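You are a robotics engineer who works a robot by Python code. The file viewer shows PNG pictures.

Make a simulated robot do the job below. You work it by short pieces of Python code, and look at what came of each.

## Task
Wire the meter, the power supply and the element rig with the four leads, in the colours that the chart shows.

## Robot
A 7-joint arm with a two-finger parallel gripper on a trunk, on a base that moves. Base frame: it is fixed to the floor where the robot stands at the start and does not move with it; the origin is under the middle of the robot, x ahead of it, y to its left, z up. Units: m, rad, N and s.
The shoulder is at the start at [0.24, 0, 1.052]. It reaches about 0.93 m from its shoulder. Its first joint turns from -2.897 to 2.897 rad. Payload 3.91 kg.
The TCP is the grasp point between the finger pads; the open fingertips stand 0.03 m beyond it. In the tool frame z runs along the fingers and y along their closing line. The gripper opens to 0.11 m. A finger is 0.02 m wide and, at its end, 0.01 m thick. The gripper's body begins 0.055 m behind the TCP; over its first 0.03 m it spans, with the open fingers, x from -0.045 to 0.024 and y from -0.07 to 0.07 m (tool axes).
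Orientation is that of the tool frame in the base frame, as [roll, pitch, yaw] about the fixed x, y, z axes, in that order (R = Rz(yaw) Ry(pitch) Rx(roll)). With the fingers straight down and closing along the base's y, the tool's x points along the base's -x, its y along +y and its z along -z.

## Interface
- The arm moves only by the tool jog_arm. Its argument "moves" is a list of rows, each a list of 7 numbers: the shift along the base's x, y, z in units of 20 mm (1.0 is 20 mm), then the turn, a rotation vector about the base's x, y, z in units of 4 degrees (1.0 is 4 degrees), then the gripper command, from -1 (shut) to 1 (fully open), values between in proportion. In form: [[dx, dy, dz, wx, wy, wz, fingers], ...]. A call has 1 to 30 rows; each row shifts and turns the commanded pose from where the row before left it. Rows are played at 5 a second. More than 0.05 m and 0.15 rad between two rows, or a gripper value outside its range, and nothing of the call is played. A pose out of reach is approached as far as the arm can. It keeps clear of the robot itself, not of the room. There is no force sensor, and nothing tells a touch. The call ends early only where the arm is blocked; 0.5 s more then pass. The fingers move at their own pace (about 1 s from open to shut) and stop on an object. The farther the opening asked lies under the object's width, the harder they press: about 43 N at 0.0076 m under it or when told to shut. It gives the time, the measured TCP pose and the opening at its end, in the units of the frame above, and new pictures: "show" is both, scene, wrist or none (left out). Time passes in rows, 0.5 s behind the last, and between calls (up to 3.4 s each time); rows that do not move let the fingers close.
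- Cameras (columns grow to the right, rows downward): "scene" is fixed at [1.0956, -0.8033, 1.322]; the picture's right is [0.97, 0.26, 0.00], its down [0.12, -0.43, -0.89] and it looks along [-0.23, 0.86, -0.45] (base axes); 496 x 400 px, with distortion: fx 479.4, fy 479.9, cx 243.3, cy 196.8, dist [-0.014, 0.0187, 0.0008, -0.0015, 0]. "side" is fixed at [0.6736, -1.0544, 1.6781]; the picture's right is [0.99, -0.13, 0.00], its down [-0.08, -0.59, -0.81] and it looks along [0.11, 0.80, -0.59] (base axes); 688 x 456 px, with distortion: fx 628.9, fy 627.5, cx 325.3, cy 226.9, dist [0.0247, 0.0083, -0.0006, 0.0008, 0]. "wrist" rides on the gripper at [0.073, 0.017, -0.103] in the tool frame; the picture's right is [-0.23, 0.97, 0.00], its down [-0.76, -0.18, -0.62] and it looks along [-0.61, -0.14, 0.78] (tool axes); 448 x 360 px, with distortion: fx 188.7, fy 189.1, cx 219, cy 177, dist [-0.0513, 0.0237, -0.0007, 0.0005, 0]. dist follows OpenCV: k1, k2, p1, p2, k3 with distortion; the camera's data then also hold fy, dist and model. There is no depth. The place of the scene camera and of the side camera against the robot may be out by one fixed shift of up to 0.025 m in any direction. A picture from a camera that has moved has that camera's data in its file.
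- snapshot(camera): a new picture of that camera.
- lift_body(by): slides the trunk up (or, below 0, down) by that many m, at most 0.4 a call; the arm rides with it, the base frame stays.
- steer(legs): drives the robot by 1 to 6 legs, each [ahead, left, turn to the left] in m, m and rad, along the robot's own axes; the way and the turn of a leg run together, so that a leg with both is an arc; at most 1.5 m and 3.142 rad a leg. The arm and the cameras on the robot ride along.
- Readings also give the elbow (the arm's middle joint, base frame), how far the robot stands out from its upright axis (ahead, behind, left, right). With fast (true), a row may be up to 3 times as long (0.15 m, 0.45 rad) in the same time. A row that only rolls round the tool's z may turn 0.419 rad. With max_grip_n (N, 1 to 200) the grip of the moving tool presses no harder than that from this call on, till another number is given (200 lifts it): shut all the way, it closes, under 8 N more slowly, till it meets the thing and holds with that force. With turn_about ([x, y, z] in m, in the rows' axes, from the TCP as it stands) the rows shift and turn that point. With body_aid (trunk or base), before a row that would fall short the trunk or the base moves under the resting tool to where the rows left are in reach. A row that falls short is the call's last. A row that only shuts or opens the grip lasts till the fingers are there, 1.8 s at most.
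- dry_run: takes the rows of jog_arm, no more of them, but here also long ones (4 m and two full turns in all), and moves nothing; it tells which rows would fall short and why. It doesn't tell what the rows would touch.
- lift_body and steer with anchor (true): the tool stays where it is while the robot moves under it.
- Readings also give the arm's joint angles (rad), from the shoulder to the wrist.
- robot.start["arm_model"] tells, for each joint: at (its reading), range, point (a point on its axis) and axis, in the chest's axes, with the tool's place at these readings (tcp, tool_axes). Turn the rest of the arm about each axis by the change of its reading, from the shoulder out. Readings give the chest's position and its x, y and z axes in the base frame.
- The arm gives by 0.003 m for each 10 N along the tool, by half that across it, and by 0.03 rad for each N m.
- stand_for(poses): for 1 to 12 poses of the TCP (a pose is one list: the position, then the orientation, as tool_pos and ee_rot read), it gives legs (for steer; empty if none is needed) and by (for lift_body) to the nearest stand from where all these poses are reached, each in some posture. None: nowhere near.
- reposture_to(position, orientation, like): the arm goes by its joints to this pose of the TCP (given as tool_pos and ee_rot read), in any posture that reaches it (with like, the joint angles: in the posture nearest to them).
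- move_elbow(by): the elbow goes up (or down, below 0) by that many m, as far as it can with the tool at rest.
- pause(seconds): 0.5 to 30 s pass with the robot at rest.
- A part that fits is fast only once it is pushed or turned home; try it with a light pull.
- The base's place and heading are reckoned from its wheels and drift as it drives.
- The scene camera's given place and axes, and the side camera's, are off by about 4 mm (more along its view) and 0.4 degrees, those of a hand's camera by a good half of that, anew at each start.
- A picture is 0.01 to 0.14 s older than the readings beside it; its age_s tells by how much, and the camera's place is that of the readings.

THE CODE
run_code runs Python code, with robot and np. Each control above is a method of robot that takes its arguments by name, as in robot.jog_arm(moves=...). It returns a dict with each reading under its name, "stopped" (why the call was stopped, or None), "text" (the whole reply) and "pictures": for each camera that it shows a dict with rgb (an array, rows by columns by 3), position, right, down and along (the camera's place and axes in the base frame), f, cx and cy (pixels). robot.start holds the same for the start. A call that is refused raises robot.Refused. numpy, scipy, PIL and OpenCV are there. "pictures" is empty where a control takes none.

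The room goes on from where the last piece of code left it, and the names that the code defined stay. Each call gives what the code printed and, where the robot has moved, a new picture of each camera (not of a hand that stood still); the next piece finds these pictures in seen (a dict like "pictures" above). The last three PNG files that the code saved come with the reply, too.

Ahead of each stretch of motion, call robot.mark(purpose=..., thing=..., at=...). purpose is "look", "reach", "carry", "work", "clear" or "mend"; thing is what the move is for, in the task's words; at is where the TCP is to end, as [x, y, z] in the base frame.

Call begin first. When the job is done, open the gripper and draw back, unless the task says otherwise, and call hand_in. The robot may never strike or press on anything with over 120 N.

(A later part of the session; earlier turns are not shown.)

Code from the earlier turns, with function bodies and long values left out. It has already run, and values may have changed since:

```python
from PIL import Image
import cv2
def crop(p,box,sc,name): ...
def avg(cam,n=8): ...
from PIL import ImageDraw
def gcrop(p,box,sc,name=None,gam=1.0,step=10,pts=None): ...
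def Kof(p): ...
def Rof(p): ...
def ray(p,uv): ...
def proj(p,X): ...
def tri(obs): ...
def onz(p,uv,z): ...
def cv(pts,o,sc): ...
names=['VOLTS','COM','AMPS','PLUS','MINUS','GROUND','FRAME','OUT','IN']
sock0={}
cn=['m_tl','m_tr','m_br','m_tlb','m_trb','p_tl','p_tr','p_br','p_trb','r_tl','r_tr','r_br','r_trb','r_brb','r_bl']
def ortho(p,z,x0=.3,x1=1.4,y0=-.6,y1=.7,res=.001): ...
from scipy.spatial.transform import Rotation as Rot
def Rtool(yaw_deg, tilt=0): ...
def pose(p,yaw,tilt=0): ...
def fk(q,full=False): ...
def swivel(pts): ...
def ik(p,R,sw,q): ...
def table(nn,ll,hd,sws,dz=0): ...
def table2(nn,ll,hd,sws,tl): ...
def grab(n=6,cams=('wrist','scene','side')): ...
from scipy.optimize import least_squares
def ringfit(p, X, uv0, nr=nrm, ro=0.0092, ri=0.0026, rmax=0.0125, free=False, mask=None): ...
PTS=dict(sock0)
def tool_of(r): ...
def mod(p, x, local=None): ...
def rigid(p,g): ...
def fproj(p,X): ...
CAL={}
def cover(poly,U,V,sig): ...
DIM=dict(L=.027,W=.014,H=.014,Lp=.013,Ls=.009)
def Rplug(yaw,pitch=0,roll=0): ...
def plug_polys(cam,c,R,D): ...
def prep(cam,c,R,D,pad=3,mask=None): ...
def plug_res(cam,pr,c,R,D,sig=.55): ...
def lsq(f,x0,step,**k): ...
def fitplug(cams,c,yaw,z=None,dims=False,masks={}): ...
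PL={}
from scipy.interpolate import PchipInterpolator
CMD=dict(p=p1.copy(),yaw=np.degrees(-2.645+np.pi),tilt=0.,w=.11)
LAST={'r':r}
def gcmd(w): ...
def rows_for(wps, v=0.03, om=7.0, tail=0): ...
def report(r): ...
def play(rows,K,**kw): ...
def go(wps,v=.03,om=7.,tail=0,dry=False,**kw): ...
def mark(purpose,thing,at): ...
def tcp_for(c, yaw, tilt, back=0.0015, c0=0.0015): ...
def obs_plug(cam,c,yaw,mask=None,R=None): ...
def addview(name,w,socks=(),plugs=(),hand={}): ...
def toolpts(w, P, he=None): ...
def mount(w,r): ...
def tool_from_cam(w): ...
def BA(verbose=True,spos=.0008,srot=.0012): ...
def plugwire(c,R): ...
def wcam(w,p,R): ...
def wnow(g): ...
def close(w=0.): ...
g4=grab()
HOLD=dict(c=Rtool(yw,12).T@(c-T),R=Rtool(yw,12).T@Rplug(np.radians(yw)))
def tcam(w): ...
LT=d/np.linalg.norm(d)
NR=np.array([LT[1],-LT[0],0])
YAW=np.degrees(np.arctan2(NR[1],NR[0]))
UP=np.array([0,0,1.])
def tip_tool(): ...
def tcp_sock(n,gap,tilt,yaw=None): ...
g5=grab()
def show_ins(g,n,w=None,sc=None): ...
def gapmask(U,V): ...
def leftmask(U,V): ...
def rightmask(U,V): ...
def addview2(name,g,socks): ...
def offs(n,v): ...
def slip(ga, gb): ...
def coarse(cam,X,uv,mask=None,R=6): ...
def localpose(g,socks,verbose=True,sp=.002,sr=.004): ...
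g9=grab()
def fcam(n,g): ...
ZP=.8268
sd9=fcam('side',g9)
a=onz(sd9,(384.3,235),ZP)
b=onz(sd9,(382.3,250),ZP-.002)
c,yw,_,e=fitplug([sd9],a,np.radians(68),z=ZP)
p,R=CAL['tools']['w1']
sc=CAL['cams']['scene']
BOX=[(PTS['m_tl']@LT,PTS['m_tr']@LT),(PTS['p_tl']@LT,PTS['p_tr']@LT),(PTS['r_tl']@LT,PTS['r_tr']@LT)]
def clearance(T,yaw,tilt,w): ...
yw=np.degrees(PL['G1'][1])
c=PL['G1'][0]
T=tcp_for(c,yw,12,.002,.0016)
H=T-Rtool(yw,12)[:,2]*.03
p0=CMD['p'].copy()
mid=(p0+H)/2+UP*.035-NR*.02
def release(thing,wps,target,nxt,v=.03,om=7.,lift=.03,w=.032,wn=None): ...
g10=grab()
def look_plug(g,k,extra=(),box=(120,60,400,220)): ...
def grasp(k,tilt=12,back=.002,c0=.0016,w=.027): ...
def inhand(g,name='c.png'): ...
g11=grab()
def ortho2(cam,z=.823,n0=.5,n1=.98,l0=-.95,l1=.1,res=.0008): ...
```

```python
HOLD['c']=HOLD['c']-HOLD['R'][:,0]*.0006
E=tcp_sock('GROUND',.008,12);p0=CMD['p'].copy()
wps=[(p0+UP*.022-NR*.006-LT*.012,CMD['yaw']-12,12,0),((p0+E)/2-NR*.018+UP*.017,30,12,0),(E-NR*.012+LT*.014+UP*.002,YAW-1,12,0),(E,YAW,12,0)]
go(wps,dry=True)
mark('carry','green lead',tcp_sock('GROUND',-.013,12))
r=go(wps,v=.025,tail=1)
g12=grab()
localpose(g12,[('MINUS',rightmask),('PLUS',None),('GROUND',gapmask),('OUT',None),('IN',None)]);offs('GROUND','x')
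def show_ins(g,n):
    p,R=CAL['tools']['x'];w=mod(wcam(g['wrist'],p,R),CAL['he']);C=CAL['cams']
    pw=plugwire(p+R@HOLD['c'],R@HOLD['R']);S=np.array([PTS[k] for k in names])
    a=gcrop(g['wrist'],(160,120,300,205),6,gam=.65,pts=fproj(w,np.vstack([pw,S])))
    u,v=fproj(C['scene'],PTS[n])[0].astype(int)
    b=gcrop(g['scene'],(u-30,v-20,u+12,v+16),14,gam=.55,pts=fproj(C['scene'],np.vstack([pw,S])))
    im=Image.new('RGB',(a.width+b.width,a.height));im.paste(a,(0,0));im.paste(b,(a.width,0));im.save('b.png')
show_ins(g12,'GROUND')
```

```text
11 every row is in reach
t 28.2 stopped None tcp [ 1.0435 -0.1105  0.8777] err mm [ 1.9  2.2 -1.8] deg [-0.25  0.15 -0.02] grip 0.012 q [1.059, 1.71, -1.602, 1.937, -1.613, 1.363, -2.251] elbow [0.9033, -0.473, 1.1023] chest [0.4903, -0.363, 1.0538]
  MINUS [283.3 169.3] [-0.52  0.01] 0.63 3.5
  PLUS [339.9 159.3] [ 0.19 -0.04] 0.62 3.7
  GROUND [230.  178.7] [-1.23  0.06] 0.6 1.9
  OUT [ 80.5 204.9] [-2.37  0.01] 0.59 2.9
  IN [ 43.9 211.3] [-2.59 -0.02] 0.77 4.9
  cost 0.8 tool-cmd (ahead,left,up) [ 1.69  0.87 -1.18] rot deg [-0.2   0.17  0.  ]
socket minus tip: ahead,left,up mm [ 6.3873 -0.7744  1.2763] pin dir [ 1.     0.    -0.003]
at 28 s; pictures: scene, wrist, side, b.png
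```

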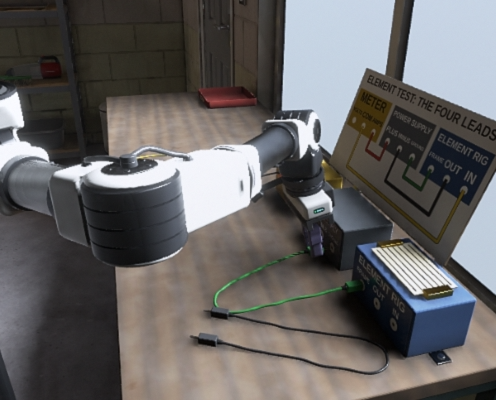

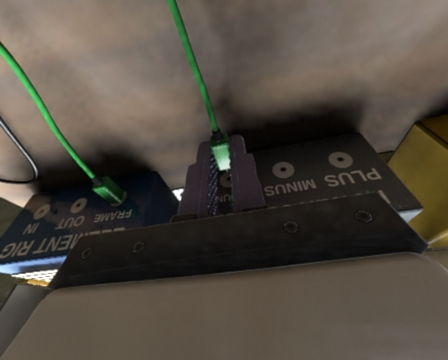

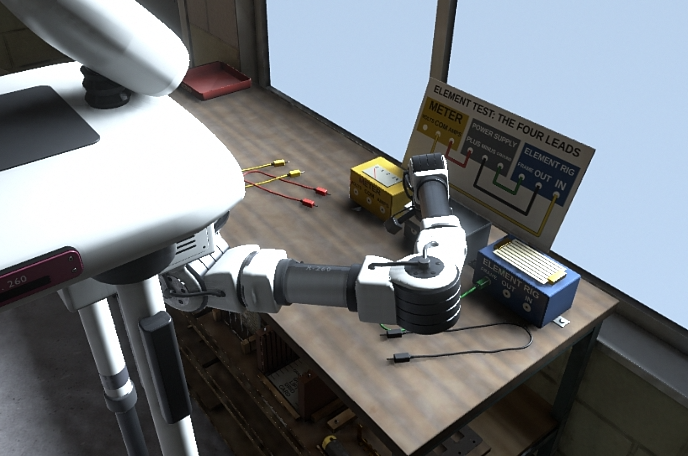

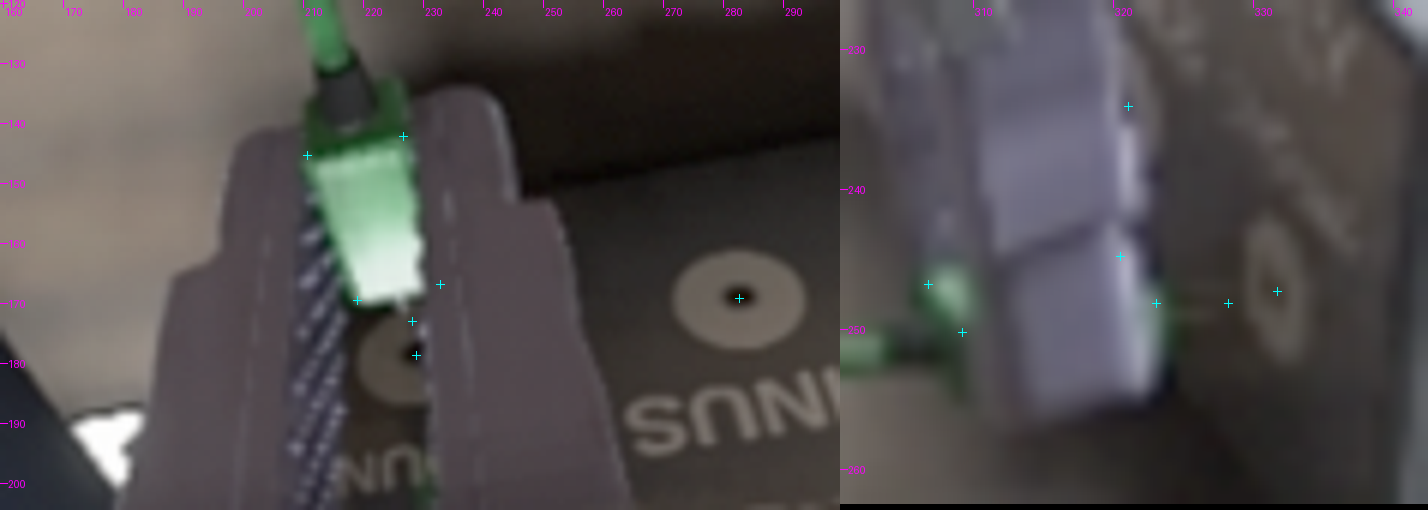

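```python
keep=(dict(CMD),LAST['r'],CAL['tools']['x'])
def at_state(p,yaw,tilt,rr):
    CMD.update(p=np.array(p),yaw=yaw,tilt=tilt);LAST['r']=rr
c,yw=PL['G1'];yw=np.degrees(yw);T=tcp_for(c,yw,12,.002,.0016)
at_state(T,yw,12,{'tool_pos':T,'ee_rot':Rot.from_matrix(Rtool(yw,12)).as_euler('xyz')})
pg,Rg=localpose(g11,[('MINUS',None),('PLUS',None)],sp=.0012,sr=.003)
Hh=tcp_for(np.array([0.9736,0.0129,0.8268]),69.62,12,.002,.0016)-Rtool(69.62,12)[:,2]*.03
at_state(Hh,69.62,12,{'tool_pos':T,'ee_rot':Rot.from_matrix(Rtool(69.62,12)).as_euler('xyz')})
localpose(g10,[('MINUS',None),('PLUS',None),('GROUND',None)],sp=.0012,sr=.003)
CMD.update(keep[0]);LAST['r']=keep[1];CAL['tools']['x']=keep[2]
print(np.round(g12['scene']['fl'].mean(2)[243:253,322:334]).astype(int))
p,R=CAL['tools']['x'];print(fproj(CAL['cams']['scene'],p+R@tip_tool()),fproj(CAL['cams']['scene'],PTS['GROUND']),ringfit(g12['scene'],sock0['GROUND'],(331.8,247.3),ro=.0091,ri=.0027))
ortho2(fcam('scene',g12),l1=-.4,res=.0005).save('a.png')
```

```text
MINUS [ 69.2 172.8] [0.62 0.51] 0.71 3.3
  PLUS [144.2 191. ] [0.25 0.43] 0.65 2.6
  cost 0.1 tool-cmd (ahead,left,up) [-0.51 -0.28  0.02] rot deg [-0.12 -0.02 -0.05]
  MINUS [ 92.1 150.9] [-1.09  1.05] 0.65 3.2
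  PLUS [153.6 168.6] [-1.21  0.91] 0.62 3.3
  GROUND [ 12.7 128.1] [-0.77  1.27] 0.64 8.4
  cost 0.9 tool-cmd (ahead,left,up) [-1.45  0.68 -0.08] rot deg [-0.08  0.14 -0.01]
[[ 20  17  18  17  16  16  16  16  29  38  32  18]
 [ 31  15  17  16  16  15  13  15  32  36  37  25]
 [ 48  13  16  15  14  13  12  13  28  30  37  30]
 [ 53  13  14  14  14  13  12  14  28  23  31  32]
 [ 69  32  15  14  16  16  15  15  27  18  22  35]
 [ 91  57  18  11  13  13  13  14  27  24  21  35]
 [ 90  62  23  16  18  15  12  12  26  32  30  35]
 [101  64  18   8  10  11  11  10  15  30  34  34]
 [110  60  15   7   9  10  10  11  13  25  34  32]
 [109  53  12   9  10  10  11  12  12  15  24  24]]
[[328.2676 248.2086]] [[331.7667 247.3371]] (array([331.5117, 247.1189,   0.4159]), np.float64(1.576447968340611))
at 28 s; pictures: a.png
```

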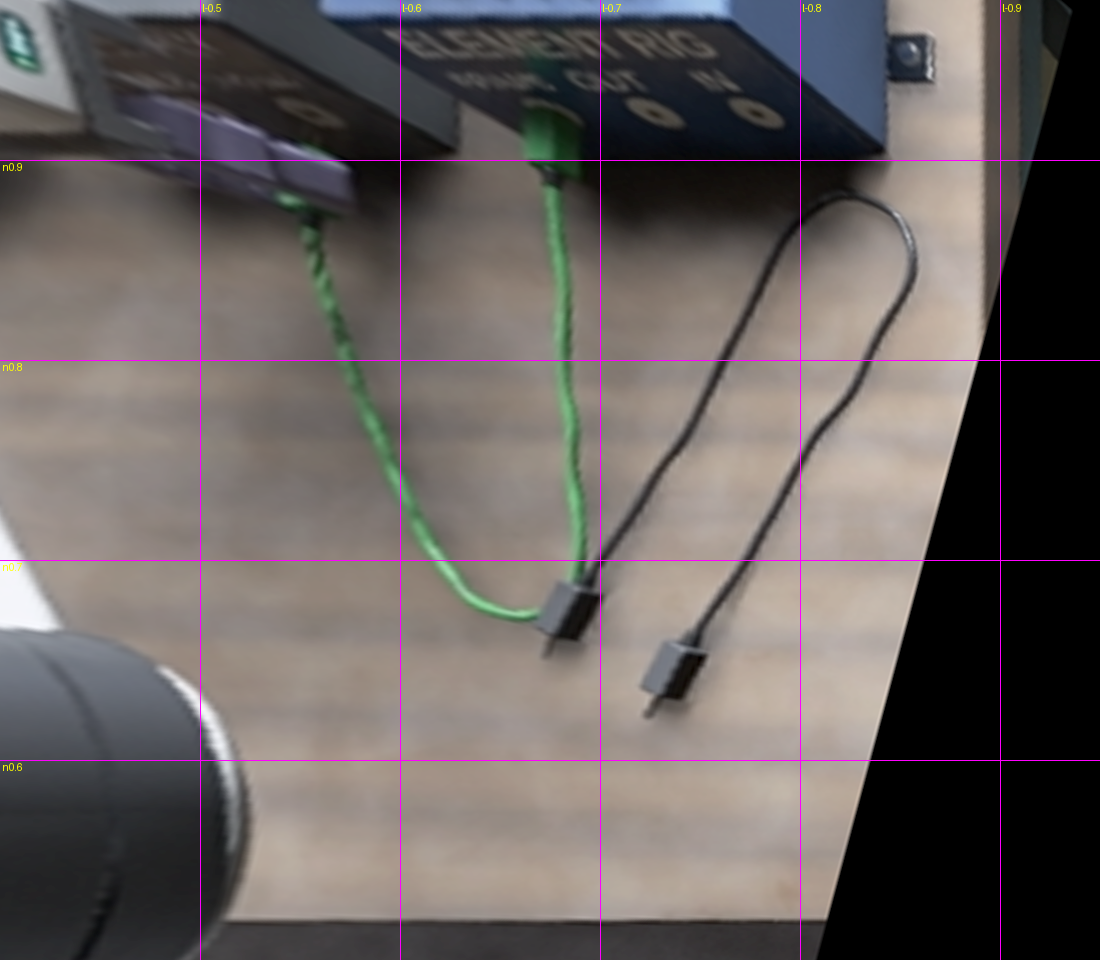

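```python
mark('work','green lead',tcp_sock('GROUND',-.013,12))
def nudge(n,gap,zb=0.0003):
    t,d=offs(n,'x');return CMD['p']+d-NR*gap-UP*zb
r=go([(nudge('GROUND',.002),YAW,12,0)],v=.004,tail=1)
g13=grab()
localpose(g13,[('MINUS',rightmask),('PLUS',None),('GROUND',gapmask),('OUT',None),('IN',None)]);offs('GROUND','x');show_ins(g13,'GROUND')
```

```text
socket minus tip: ahead,left,up mm [ 6.3873 -0.7744  1.2763] pin dir [ 1.     0.    -0.003]
t 29.0 stopped None tcp [ 1.0473 -0.1106  0.8798] err mm [ 1.5  0.6 -0.6] deg [-0.3   0.13 -0.14] grip 0.012 q [1.054, 1.71, -1.602, 1.922, -1.611, 1.365, -2.26] elbow [0.8973, -0.4727, 1.1063] chest [0.4903, -0.3631, 1.0539]
  MINUS [284.1 165. ] [ 0.4  -0.26] 0.65 3.4
  PLUS [341.7 154.6] [ 1.14 -0.33] 0.64 3.9
  GROUND [229.9 174.7] [-0.17  0.17] 0.55 1.9
  OUT [ 78.3 201.9] [-1.51 -0.34] 0.62 2.7
  IN [ 41.3 208.5] [-1.9  -0.12] 0.78 5.0
  cost 1.9 tool-cmd (ahead,left,up) [ 1.5  -0.08 -0.98] rot deg [-0.15  0.16 -0.  ]
socket minus tip: ahead,left,up mm [2.1878 0.9259 0.0976] pin dir [ 1.     -0.0001 -0.0028]
at 29 s; pictures: scene, wrist, side, b.png
```

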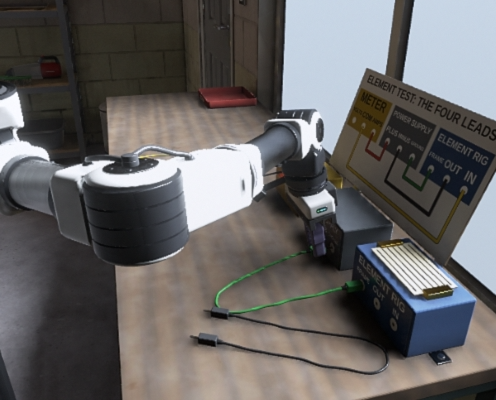

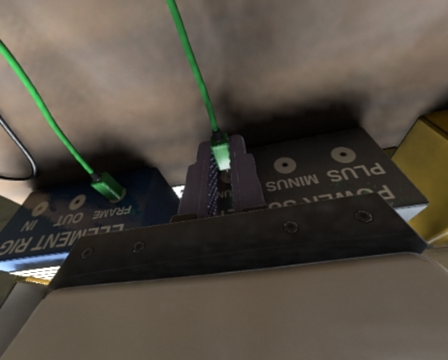

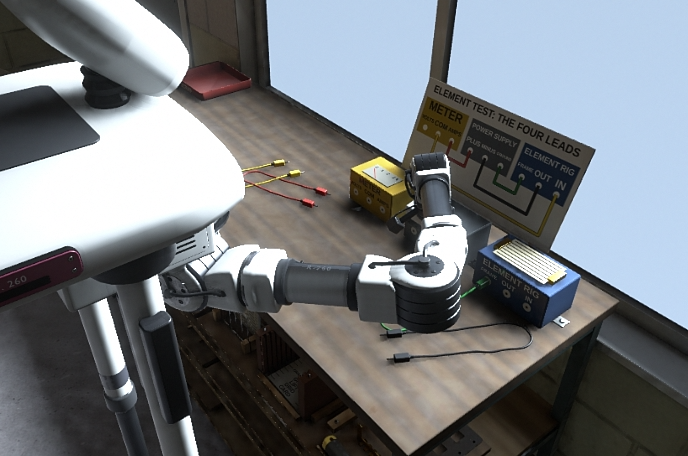

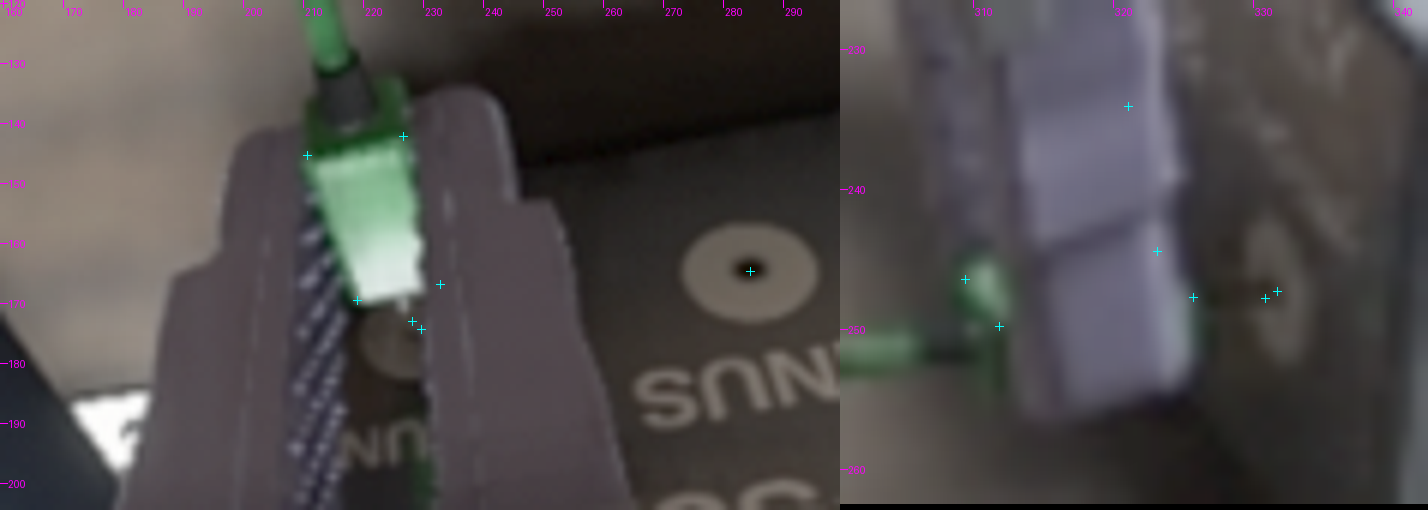

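```python
def push(n,k=.8,zb=.0002,depth=.0177):
    t,d=offs(n,'x');A=CMD['p']+NR*(d@NR)+k*(LT*(d@LT)+UP*(d[2]-zb));tl=CMD['tilt'];yw=CMD['yaw']
    gap=d@NR;rows=[];P=[CMD['p'].copy()]
    if gap>.004: P+=[A-NR*gap*.55]
    P+=[A-NR*.001,A+NR*.001,A+NR*.004,A+NR*.008,A+NR*.012,A+NR*.0155,A+NR*depth,A+NR*depth]
    rows=[[float(x) for x in (b-a)/.02]+[0.,0.,0.,-1.] for a,b in zip(P[:-1],P[1:])]
    play(rows,np.r_[P[-1],yw,tl,0]);return A
A=push('GROUND')
g14=grab()
localpose(g14,[('MINUS',rightmask),('PLUS',None),('OUT',None),('IN',None)]);offs('GROUND','x');show_ins(g14,'GROUND')
```

```text
socket minus tip: ahead,left,up mm [2.1878 0.9259 0.0976] pin dir [ 1.     -0.0001 -0.0028]
t 30.7 stopped None tcp [ 1.0602 -0.1029  0.8773] err mm [-2.7 -1.8 -3. ] deg [-0.39  0.53 -0.06] grip 0.012 q [1.019, 1.705, -1.606, 1.859, -1.599, 1.367, -2.292] elbow [0.9076, -0.4652, 1.1015] chest [0.49, -0.3633, 1.0539]
  MINUS [284.1 148.6] [0.23 4.27] 0.64 3.6
  PLUS [347.5 136.6] [-0.56  4.42] 0.66 3.2
  OUT [ 61.4 191.9] [2.2  3.13] 0.63 2.9
  IN [ 21.5 199.6] [2.54 3.02] 0.86 5.3
  cost 1.5 tool-cmd (ahead,left,up) [-3.32  0.07 -1.3 ] rot deg [ 0.05  0.56 -0.06]
socket minus tip: ahead,left,up mm [-12.6931  -0.0262   0.7234] pin dir [ 1.     -0.001  -0.0097]
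at 31 s; pictures: scene, wrist, side, b.png
```

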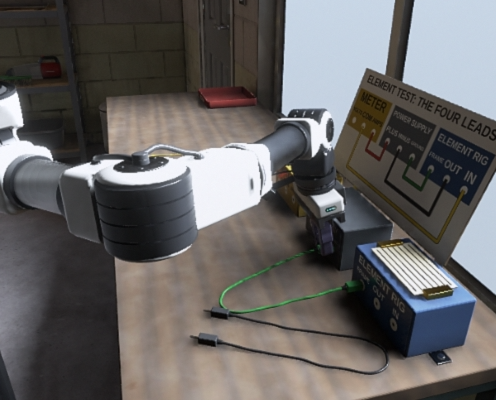

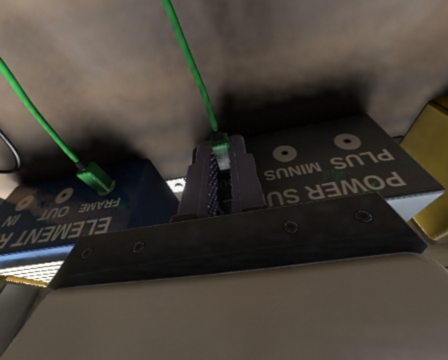

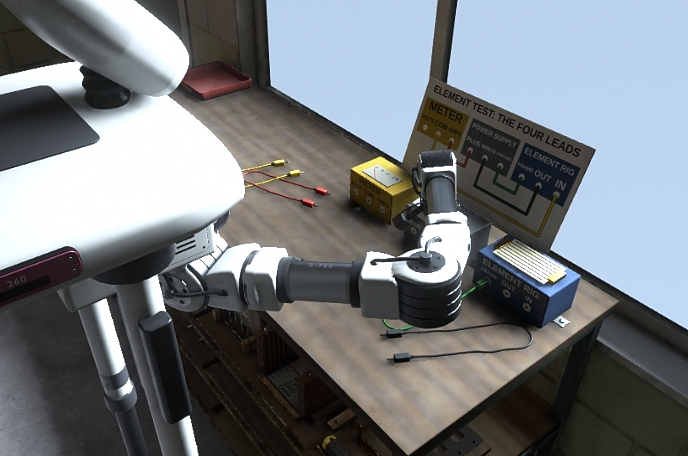

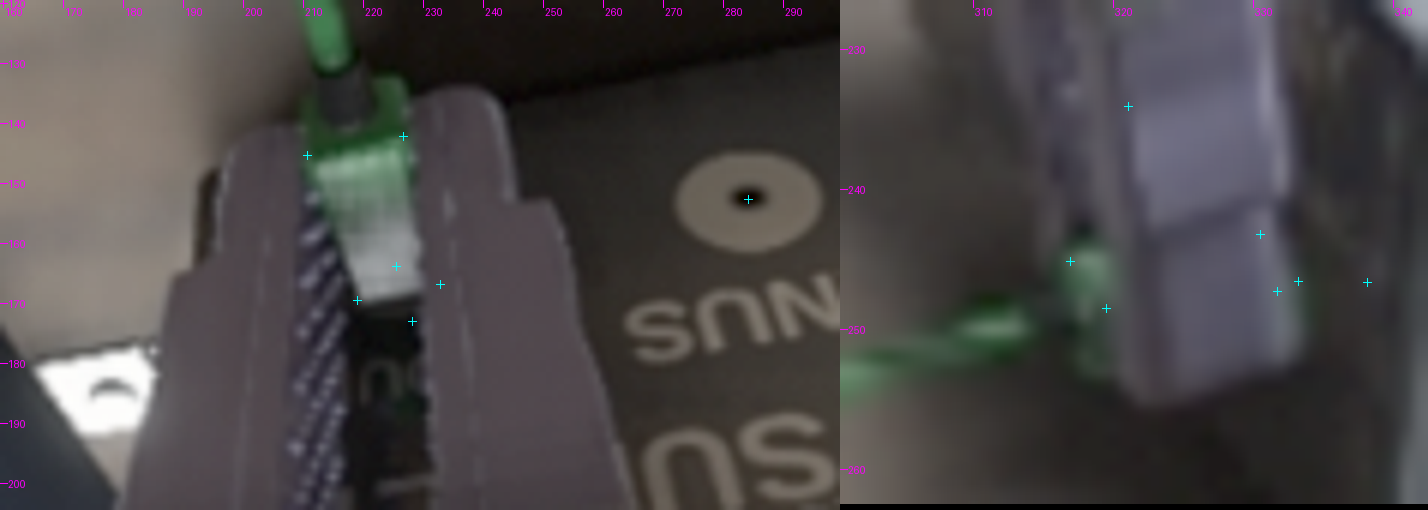

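```python
def pull(A,depth=.012):
    K=np.r_[A+NR*depth,CMD['yaw'],CMD['tilt'],0];d=(K[:3]-CMD['p'])/.02/2
    return play([[float(x) for x in d]+[0.,0.,0.,-1.]]*2,K)
pull(A)
g15=grab()
localpose(g15,[('MINUS',rightmask),('PLUS',None),('OUT',None),('IN',None)]);offs('GROUND','x')
sc,sdc=fcam('scene',g15),fcam('side',g15)
for k in('K1','K2'):
    c,yw,_,e=fitplug([sc,sdc],PTS[k+'c'],PL[k][1],z=ZP);print(k,c,np.degrees(yw),c-PTS[k+'c'],c@NR,c@LT);PL[k]=(c,yw)
gcrop(sc,(180,280,270,355),12,'a.png',gam=.8)
gcrop(sdc,(360,305,450,375),12,'b.png',gam=.8)
```

```text
t 31.3 stopped None tcp [ 1.0599 -0.1032  0.8769] err mm [ 2.   0.6 -3.4] deg [ 0.3  -0.13  0.17] grip 0.012 q [1.031, 1.705, -1.606, 1.876, -1.611, 1.354, -2.285] elbow [0.9056, -0.4681, 1.1027] chest [0.4908, -0.3627, 1.0537]
  MINUS [283.6 153.4] [ 0.78 -0.41] 0.67 4.3
  PLUS [345.  141.9] [ 1.85 -0.78] 0.69 3.7
  OUT [ 65.5 194.9] [-2.35  0.3 ] 0.61 3.2
  IN [ 26.2 202.3] [-2.93  0.51] 0.73 4.7
  cost 0.9 tool-cmd (ahead,left,up) [ 1.97 -0.19 -1.54] rot deg [ 0.21 -0.13  0.11]
socket minus tip: ahead,left,up mm [-12.6084   0.0626   0.5713] pin dir [1.     0.0019 0.0022]
K1 [ 0.9216 -0.2823  0.8268] 178.88643046926052 [-0.0004  0.0001  0.0002] 0.6738686729348465 -0.689145926738103
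K2 [ 0.9202 -0.3426  0.8268] 177.50200831907713 [-0.0007 -0.0002  0.0002] 0.6438554223758951 -0.7413821775579317
at 31 s; pictures: scene, wrist, side, a.png, b.png
```

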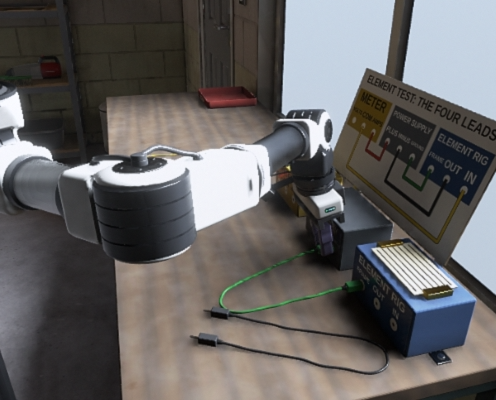

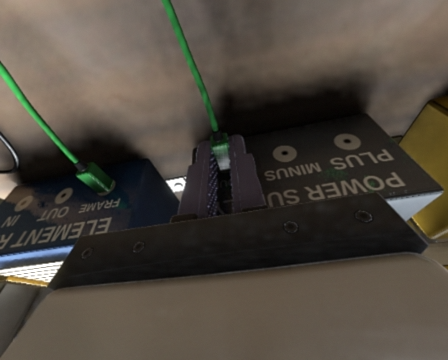

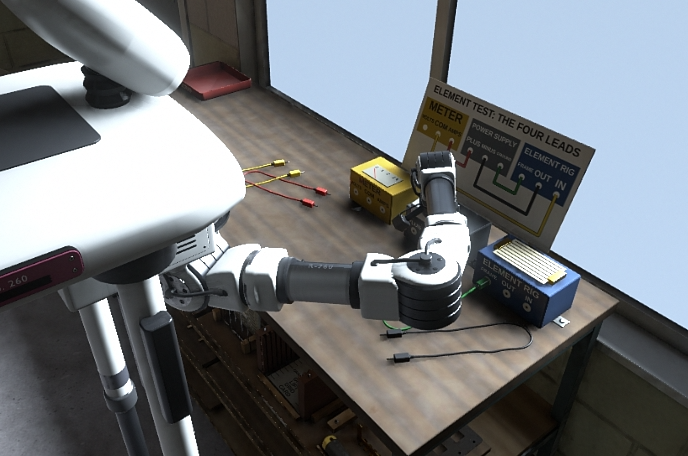

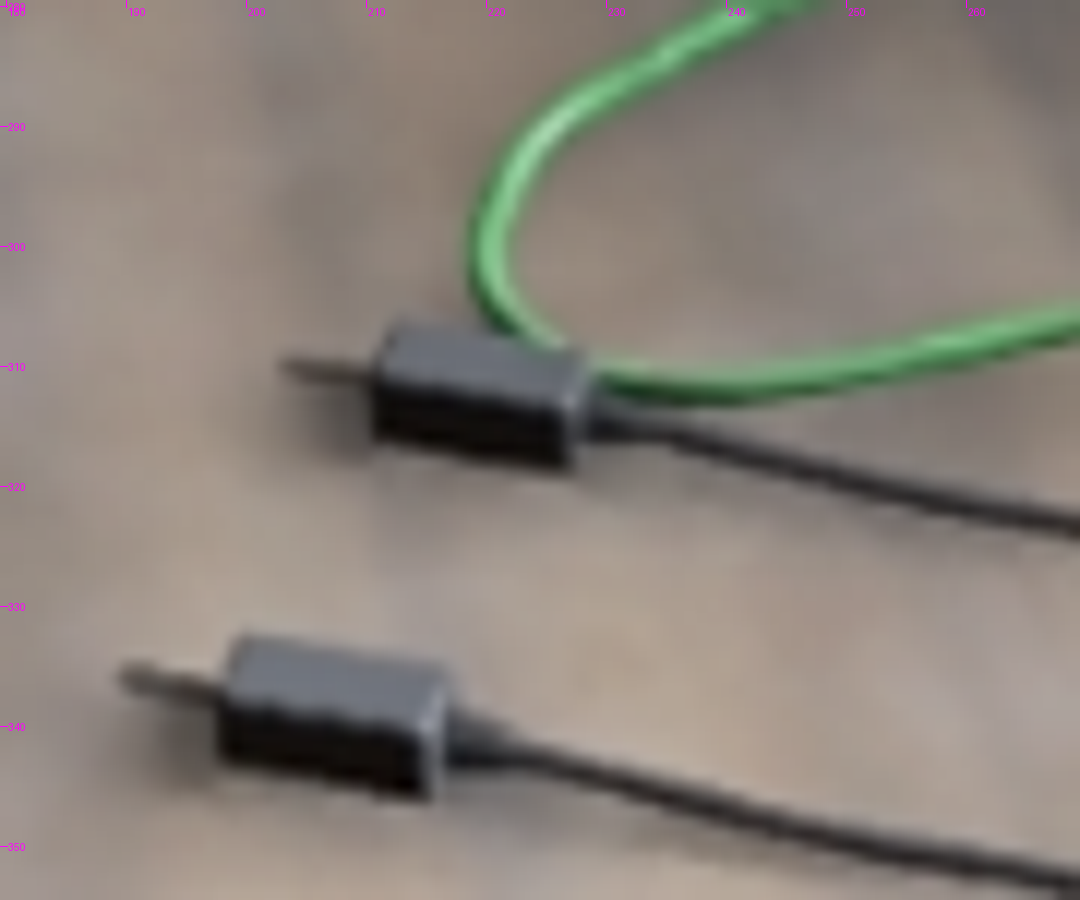

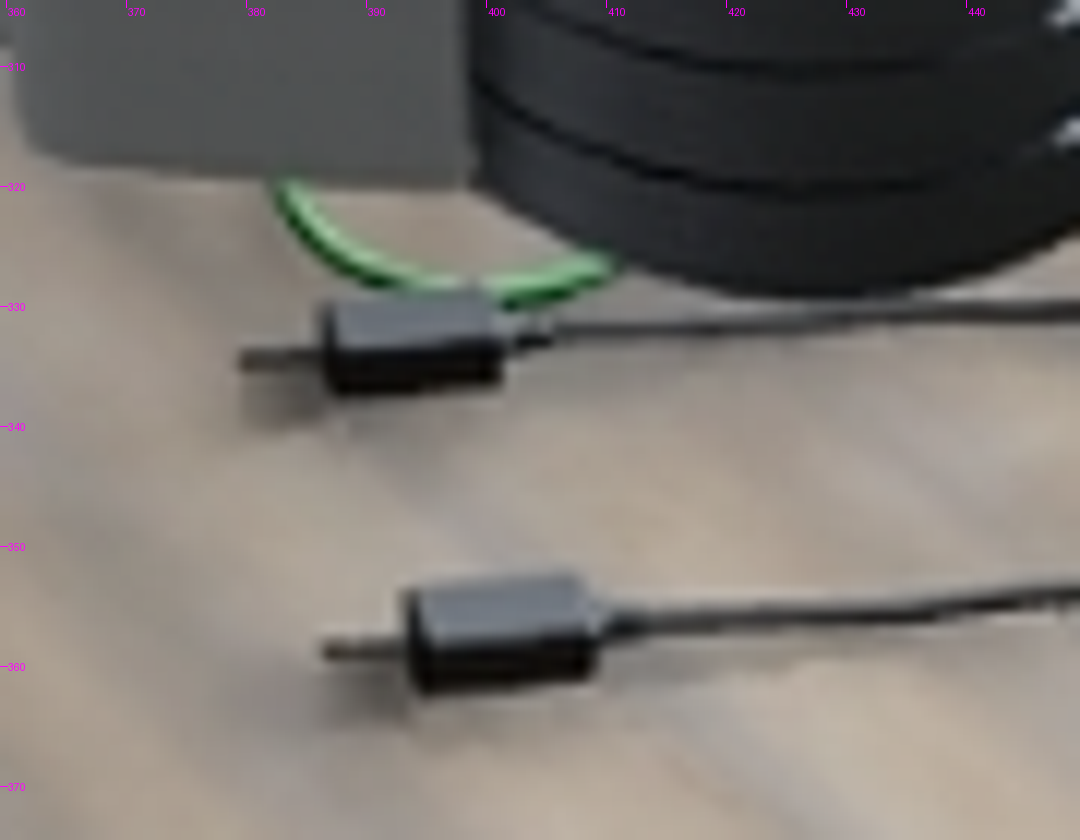

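```python
c,yw=PL['K1'];yw=np.degrees(yw)-360;u=Rplug(np.radians(yw))[:,0]
T=tcp_for(c,yw,12,.002,.0016);H=T+u*.016+UP*.03
p0=CMD['p'].copy()
def lerp(a,b,t): return a+(b-a)*t
m1=p0-NR*.06+UP*.065-LT*.015
wps=[(m1,YAW-40,9,.032),(lerp(m1,H,.65)+UP*.03,-115,9,.032),(H,yw,12,.028)]
def release(thing,wps,target,nxt,v=.03,om=7.,lift=.03,w=.032):
    R=Rtool(CMD['yaw'],CMD['tilt']);up=CMD['p']-R[:,2]*lift;w0=CMD['w'];CMD['w']=w
    rows,K=rows_for([(up,CMD['yaw'],CMD['tilt'],w)]+wps,v,om,tail=1)
    ok=dry(rows)
    if not ok: CMD['w']=w0;raise RuntimeError('not in reach')
    mark('clear',thing,CMD['p'])
    r=robot.jog_arm(moves=[[0.]*6+[gcmd(w)]]);LAST['r']=r;print('opened',r['grip_width'],r['time'])
    mark('reach',nxt,target)
    return play(rows,K)
def merge(rows):
    out=[]
    for i in range(0,len(rows),2):
        s=np.array(rows[i:i+2]);R=Rot.identity()
        for x in s: R=Rot.from_rotvec(np.radians(x[3:6]*4))*R
        out.append([float(x) for x in np.r_[s[:,:3].sum(0),np.degrees(R.as_rotvec())/4,s[-1,6]]])
    return out
def dry(rows):
    n=len(rows)
    while len(rows)>30: rows=merge(rows)
    d=robot.dry_run(moves=rows)['text'];print(n,'rows:',d);return 'every row' in d
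w0=CMD['w'];CMD['w']=.032
rows,K=rows_for([(CMD['p']-Rtool(YAW,12)[:,2]*.03,YAW,12,.032)]+wps,.03,8.2,tail=1);CMD['w']=w0
dry(rows);A_=np.array(rows);print(np.linalg.norm(A_[:,3:6],axis=1)*4)
```

```text
37 rows: every row is in reach
[0.     0.1188 2.6606 5.4558 7.3156 8.2409 8.2335 7.2977 6.3005 6.288  6.2903 6.2923 6.2941 6.2955 6.2966 6.2974 6.2979 6.2981 6.298  6.2976 6.2969
 6.2959 6.2946 6.2931 6.2913 6.2908 6.2915 6.2928 6.2944 6.2959 6.2973 6.2984 6.299  6.299  4.724  2.2044 0.    ]
at 31 s; pictures: scene, wrist, side
```

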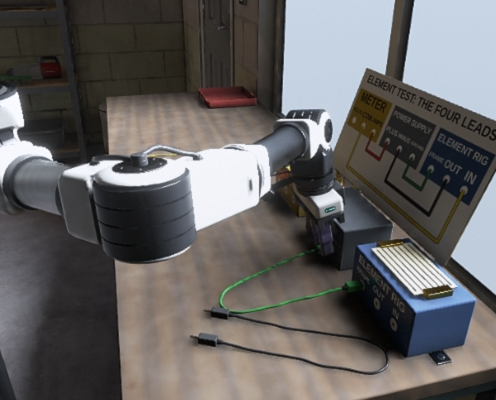

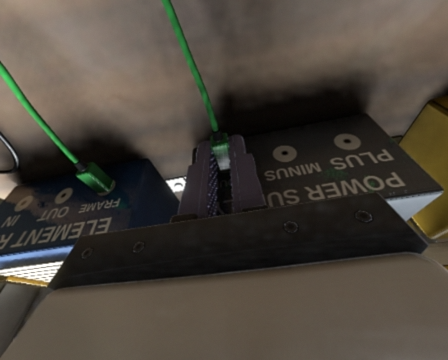

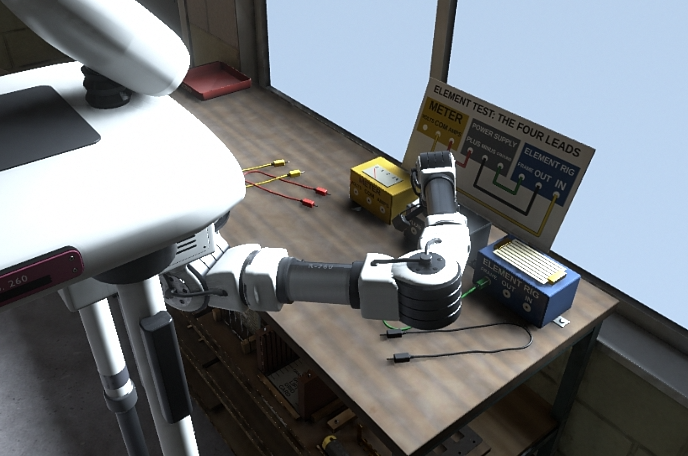

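```python
def rows_for(wps,v=.03,om=8.,tail=0):
    K=np.array([np.r_[CMD['p'],CMD['yaw'],CMD['tilt'],CMD['w']]]+[np.r_[p,y,t,w] for p,y,t,w in wps])
    met=lambda K:np.maximum(np.linalg.norm(np.diff(K[:,:3],axis=0),axis=1)/v,np.linalg.norm(np.diff(K[:,3:5],axis=0),axis=1)/om)
    s=np.r_[0,np.cumsum(np.maximum(met(K),.3))];t=np.linspace(0,s[-1],600)
    Dn=PchipInterpolator(s,K)(t) if len(K)>2 else K[0]+np.outer(t/s[-1],K[1]-K[0])
    a=np.r_[0,np.cumsum(met(Dn)+1e-6)];n=max(1,int(np.ceil(a[-1]+(1.2 if a[-1]>1.5 else 0))))
    wv=np.ones(n)
    if n>=4: wv[0]=.65;wv[-1]=.35;wv[-2]=.8
    u=np.cumsum(wv)/wv.sum()*a[-1];Q=np.vstack([K[0],np.array([np.interp(u,a,Dn[:,j]) for j in range(6)]).T]);Q[-1]=K[-1];rows=[]
    for a,b in zip(Q[:-1],Q[1:]):
        rv=Rot.from_matrix(Rtool(b[3],b[4])@Rtool(a[3],a[4]).T).as_rotvec()
        rows.append([float(x) for x in np.r_[(b[:3]-a[:3])/.02,np.degrees(rv)/4]]+[gcmd(b[5])])
    rows+=[[0.]*6+[rows[-1][6]]]*tail;LAST['Q']=Q
    return rows,K[-1]
def release(thing,wps,target,nxt,v=.03,om=8.3,lift=.03,w=.032):
    R=Rtool(CMD['yaw'],CMD['tilt']);up=CMD['p']-R[:,2]*lift;old=dict(CMD);CMD['w']=w
    r0,K0=rows_for([(up,CMD['yaw'],CMD['tilt'],w)],.02,om);CMD['p']=up
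    rows,K=rows_for(wps,v,om,tail=1)
    if not dry(r0+rows): CMD.update(old);raise RuntimeError('not in reach')
    if len(rows)==31: rows=rows[:30]
    mark('clear',thing,up)
    r=robot.jog_arm(moves=[[0.]*6+[gcmd(w)]]+r0);LAST['r']=r;print('opened',r['grip_width'],r['time'],len(rows))
    mark('reach',nxt,target)
    return play(rows,K)
wps=[(m1,YAW-45,9,.032),(lerp(m1,H,.65)+UP*.025,-118,9,.032),(H,yw,12,.028)]
r=release('green lead',wps,T,'black lead')
g16=grab()
look_plug(g16,'K1',box=(130,60,330,200))
gcrop(g16['scene'],(290,215,390,305),10,'b.png',gam=.6)
```

```text
31 rows: every row is in reach
opened 0.0314 33.0 28
t 38.9 stopped None tcp [ 0.9164 -0.2819  0.8847] err mm [3.1 0.3 0.9] deg [-0.04 -0.2   0.03] grip 0.0287 q [1.527, 1.908, -1.637, 2.224, -1.143, 1.405, 1.127] elbow [0.7844, -0.5891, 1.167] chest [0.4912, -0.363, 1.0504]
K1 [ 0.9201 -0.2834  0.8268] 178.7 moved mm [-1.5 -1.   0. ] 0.51
at 39 s; pictures: scene, wrist, side, a.png, b.png
```

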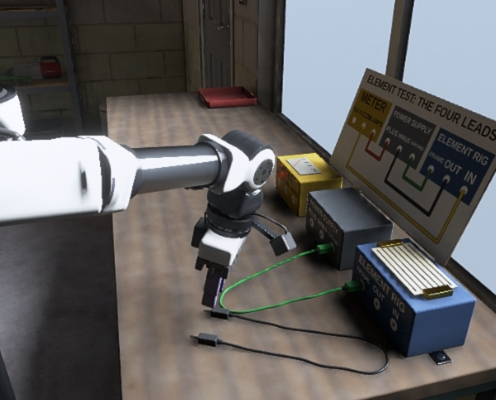

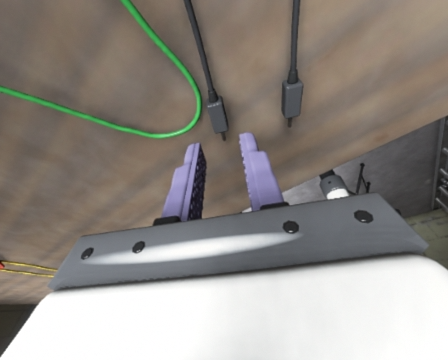

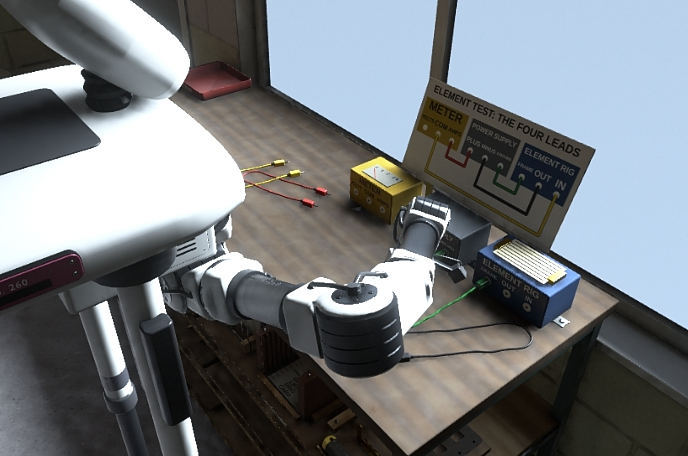

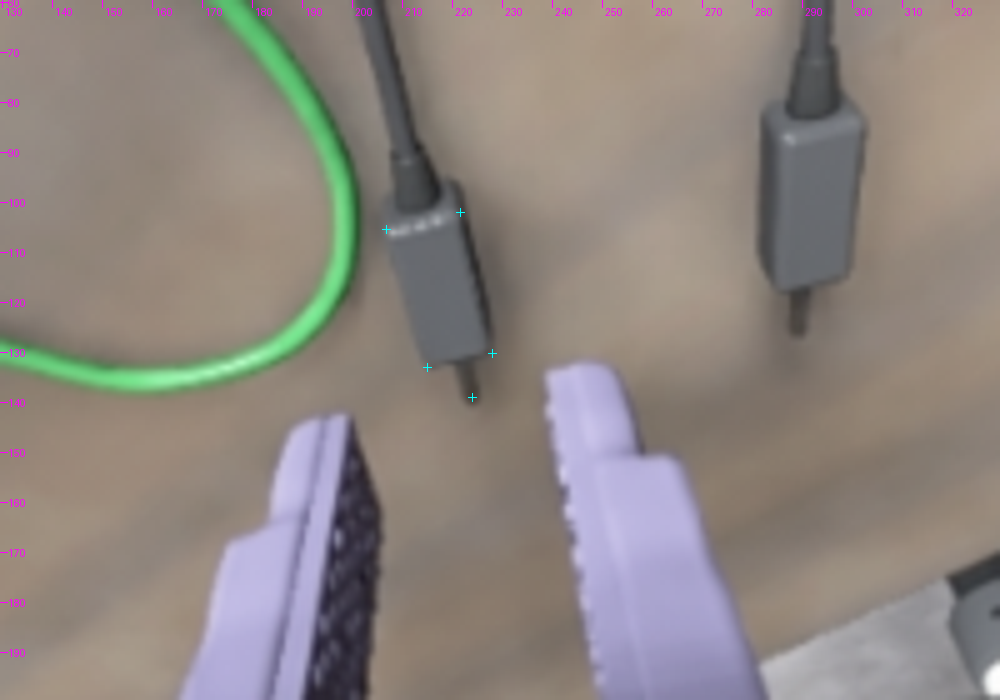

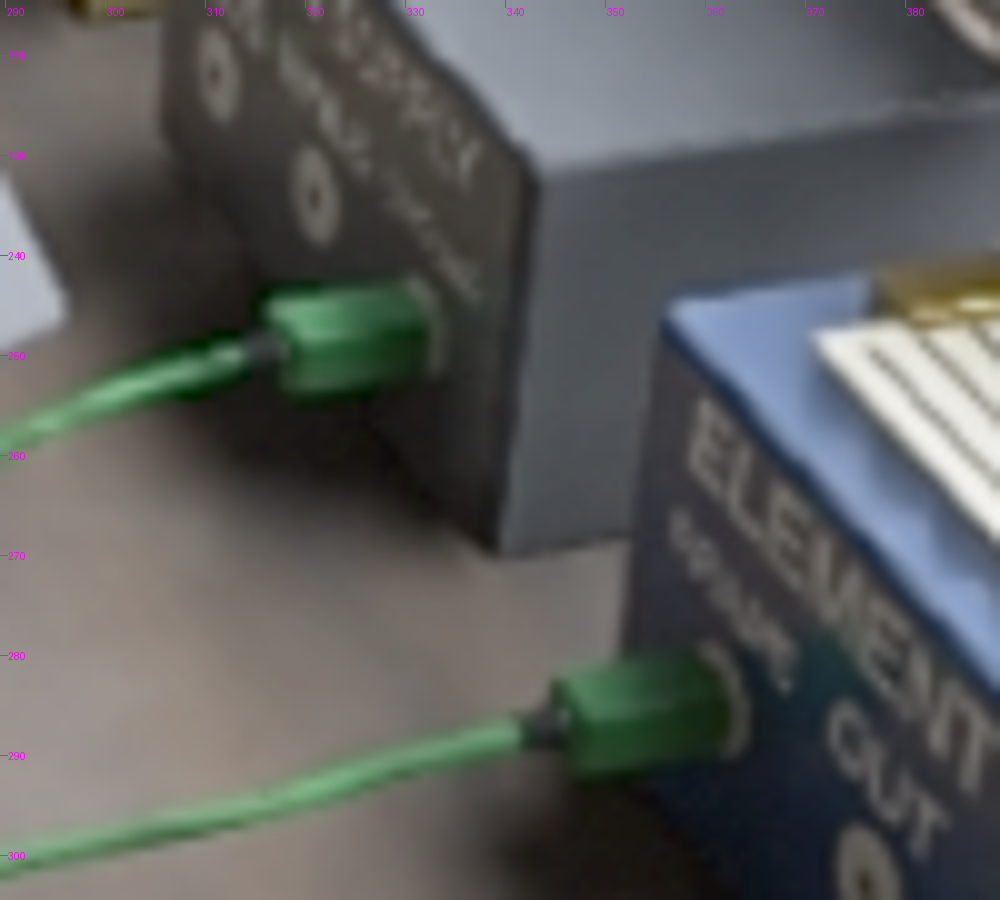

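```python
def plugpose(g,ks,sp=.0015,sr=.003):
    w=wnow(g);cam=mod(w,CAL['he']);U=np.array([obs_plug(cam,PTS[k+'c'],PL[k][1]) for k in ks]);X=np.array([PTS[k+'c'] for k in ks])
    s=least_squares(lambda x:np.r_[((fproj(mod(mod(w,x),CAL['he']),X)-U)/.3).ravel(),x[:3]/sp,x[3:]/sr],np.zeros(6),x_scale=.001)
    p,R=tool_from_cam(mod(w,s.x));print('cost',s.cost,'tool-cmd xyz',(p-CMD['p'])*1e3,'cam-implied',(tool_from_cam(g['wrist'])[0]-CMD['p'])*1e3);return p,R
p,R=plugpose(g16,['K1','K2'])
w=mod(wcam(g16['wrist'],p,R),CAL['he'])
c,yw,_,e=fitplug([w],PTS['K1c'],PL['K1'][1],z=ZP);print(c,np.degrees(yw))
for uv in[(325,140),(345,210),(340,280),(305,335),(240,370),(160,380),(60,363)]:
    X=onz(w,cv(uv,(130,60),5),.823);print((Rplug(yw).T@(X-c)*1e3).round(1))
```

```text
cost 2.876984350449292 tool-cmd xyz [2.7108 0.4584 1.4876] cam-implied [3.2405 1.2879 0.6423]
[ 0.9219 -0.2828  0.8268] 178.74098622652303
[-24.8 -12.4  -3.8]
[-13.1 -12.8  -3.8]
[ -1.1 -17.4  -3.8]
[  8.  -26.8  -3.8]
[ 12.3 -40.9  -3.8]
[ 10.6 -56.2  -3.8]
[  2.3 -72.   -3.8]
at 39 s; pictures: none, as the robot has not moved
```

```python
CMD['p']=CMD['p']+[.0028,.0006,.0011]
PL['K1']=(c,yw);yd=np.degrees(yw)-360;u=Rplug(yw)[:,0];T=tcp_for(c,yd,12,.0015,.0015)
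rows,K=rows_for([(T+u*.019+UP*.008,yd,12,.021),(T+u*.0175+UP*.0003,yd,12,.021),(T+u*.012,yd,12,.021),(T,yd,12,.021)],v=.009,tail=1)
r=play(rows,K)
g17=grab()
gcrop(g17['wrist'],(150,80,320,200),6,'a.png',gam=.8,pts=fproj(mod(wnow(g17),CAL['he']),plugwire(c,Rplug(yw))))
gcrop(g17['scene'],(185,280,265,350),12,'b.png',gam=.7)
```

```text
t 41.2 stopped None tcp [ 0.9278 -0.2828  0.8525] err mm [-1.3  0.1 -1.2] deg [0.03 0.03 0.11] grip 0.0209 q [1.494, 1.866, -1.721, 2.19, -1.21, 1.368, 1.119] elbow [0.7962, -0.5858, 1.1492] chest [0.4913, -0.363, 1.0504]
at 41 s; pictures: scene, wrist, side, a.png, b.png
```

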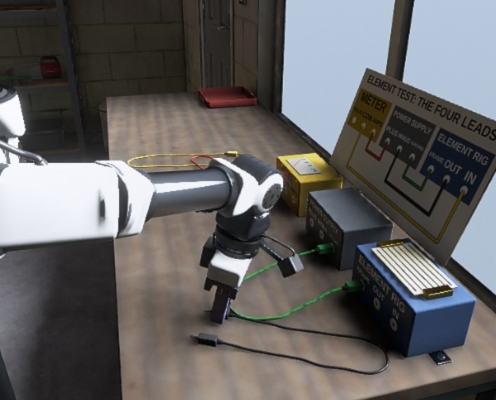

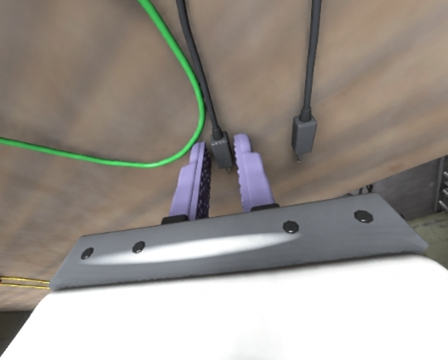

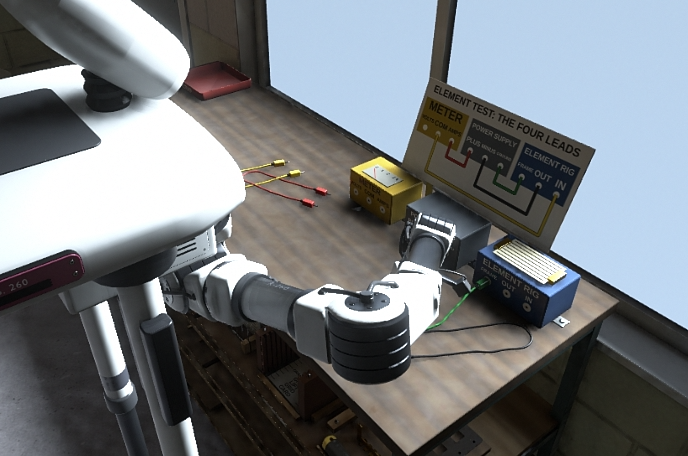

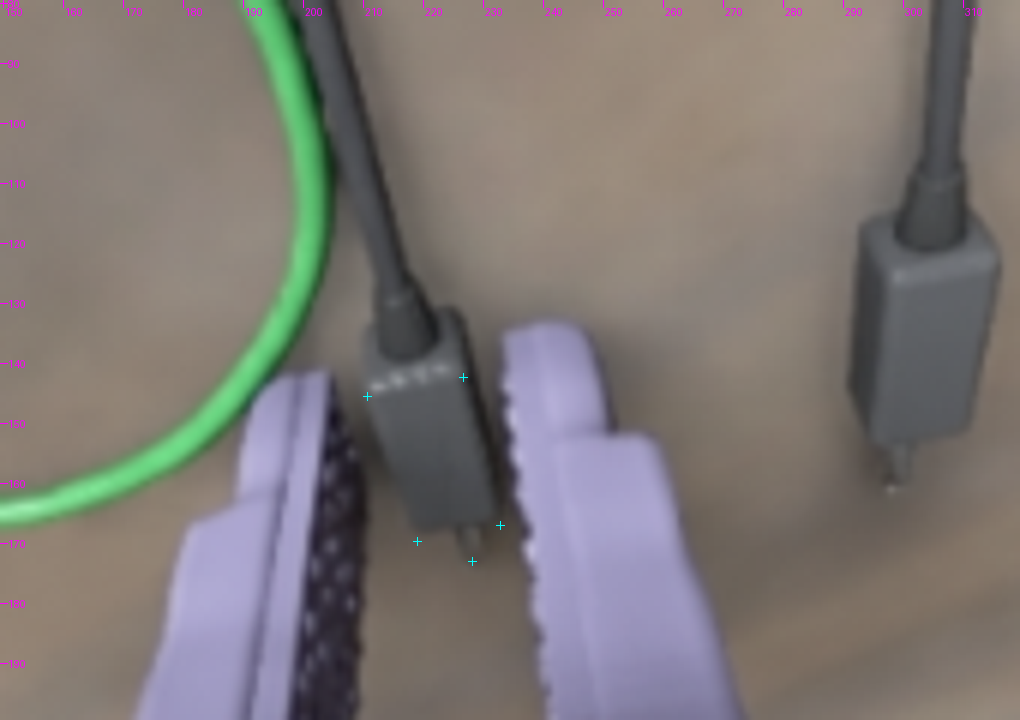

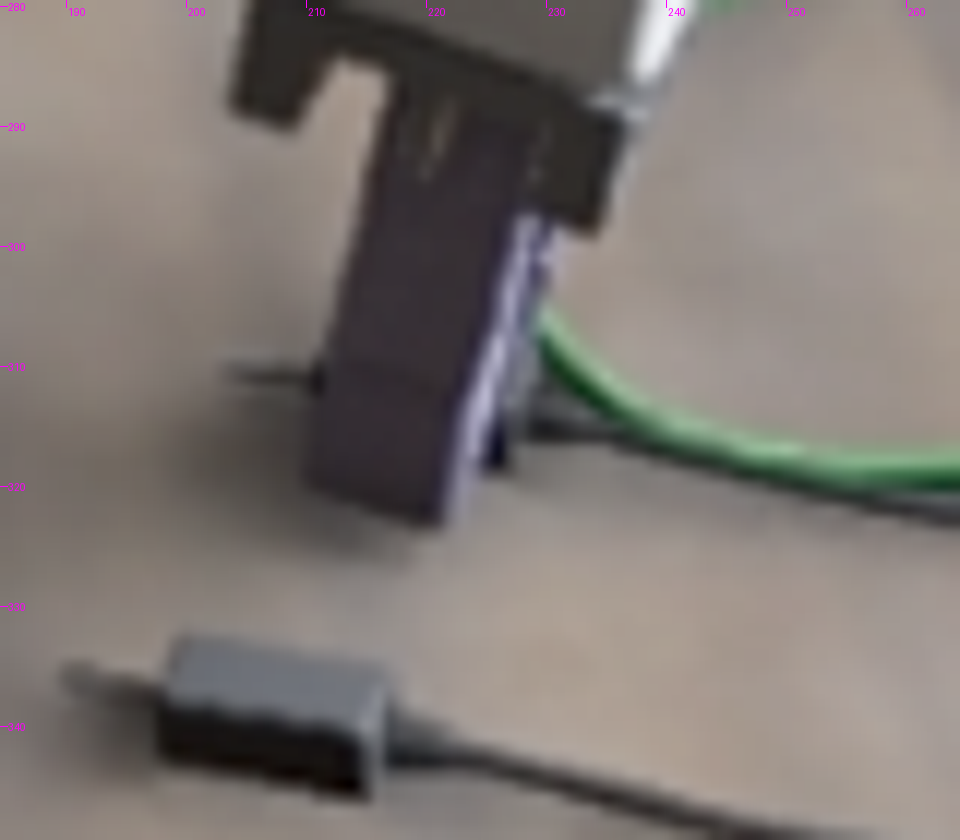

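```python
PTS['K1c']=c.copy()
p,R=plugpose(g17,['K1','K2'])
print(R.T@(c-p))
sc=fcam('scene',g17)
print(fproj(sc,p+np.array([[.0096,.0205,.0296],[-.0096,.0205,.0296]])@R.T),cv([(443,527),(303,485)],(185,280),12))
```

```text
cost 0.5707200615284551 tool-cmd xyz [-0.3683  0.4453  0.1359] cam-implied [-2.55    1.5266 -1.3012]
[-0.001   0.0004  0.0279]
[[222.24   324.7017]
 [210.356  320.4738]] [[221.4167 323.4167]
 [209.75   319.9167]]
at 41 s; pictures: none, as the robot has not moved
```

```python
r=close()
g18=grab()
HOLD.update(c=Rtool(yd,12).T@(c-T),R=Rtool(yd,12).T@Rplug(yw))
x=inhand(g18,'a.png')
gcrop(g18['wrist'],(130,0,340,200),5,'b.png',gam=.8)
print(HOLD)
```

```text
t 42.0 stopped None tcp [ 0.9275 -0.283   0.8527] err mm [-1.6 -0.1 -1. ] deg [0.03 0.03 0.11] grip 0.0114 q [1.494, 1.868, -1.719, 2.19, -1.21, 1.368, 1.119] elbow [0.7962, -0.5858, 1.1492] chest [0.4912, -0.363, 1.0504]
in hand: plug further forward by mm [-0.29]
{'c': array([-0.0015,  0.    ,  0.0278]), 'R': array([[-0.9781, -0.    , -0.2079],
       [-0.    ,  1.    ,  0.    ],
       [ 0.2079,  0.    , -0.9781]])}
at 42 s; pictures: scene, wrist, side, a.png, b.png
```

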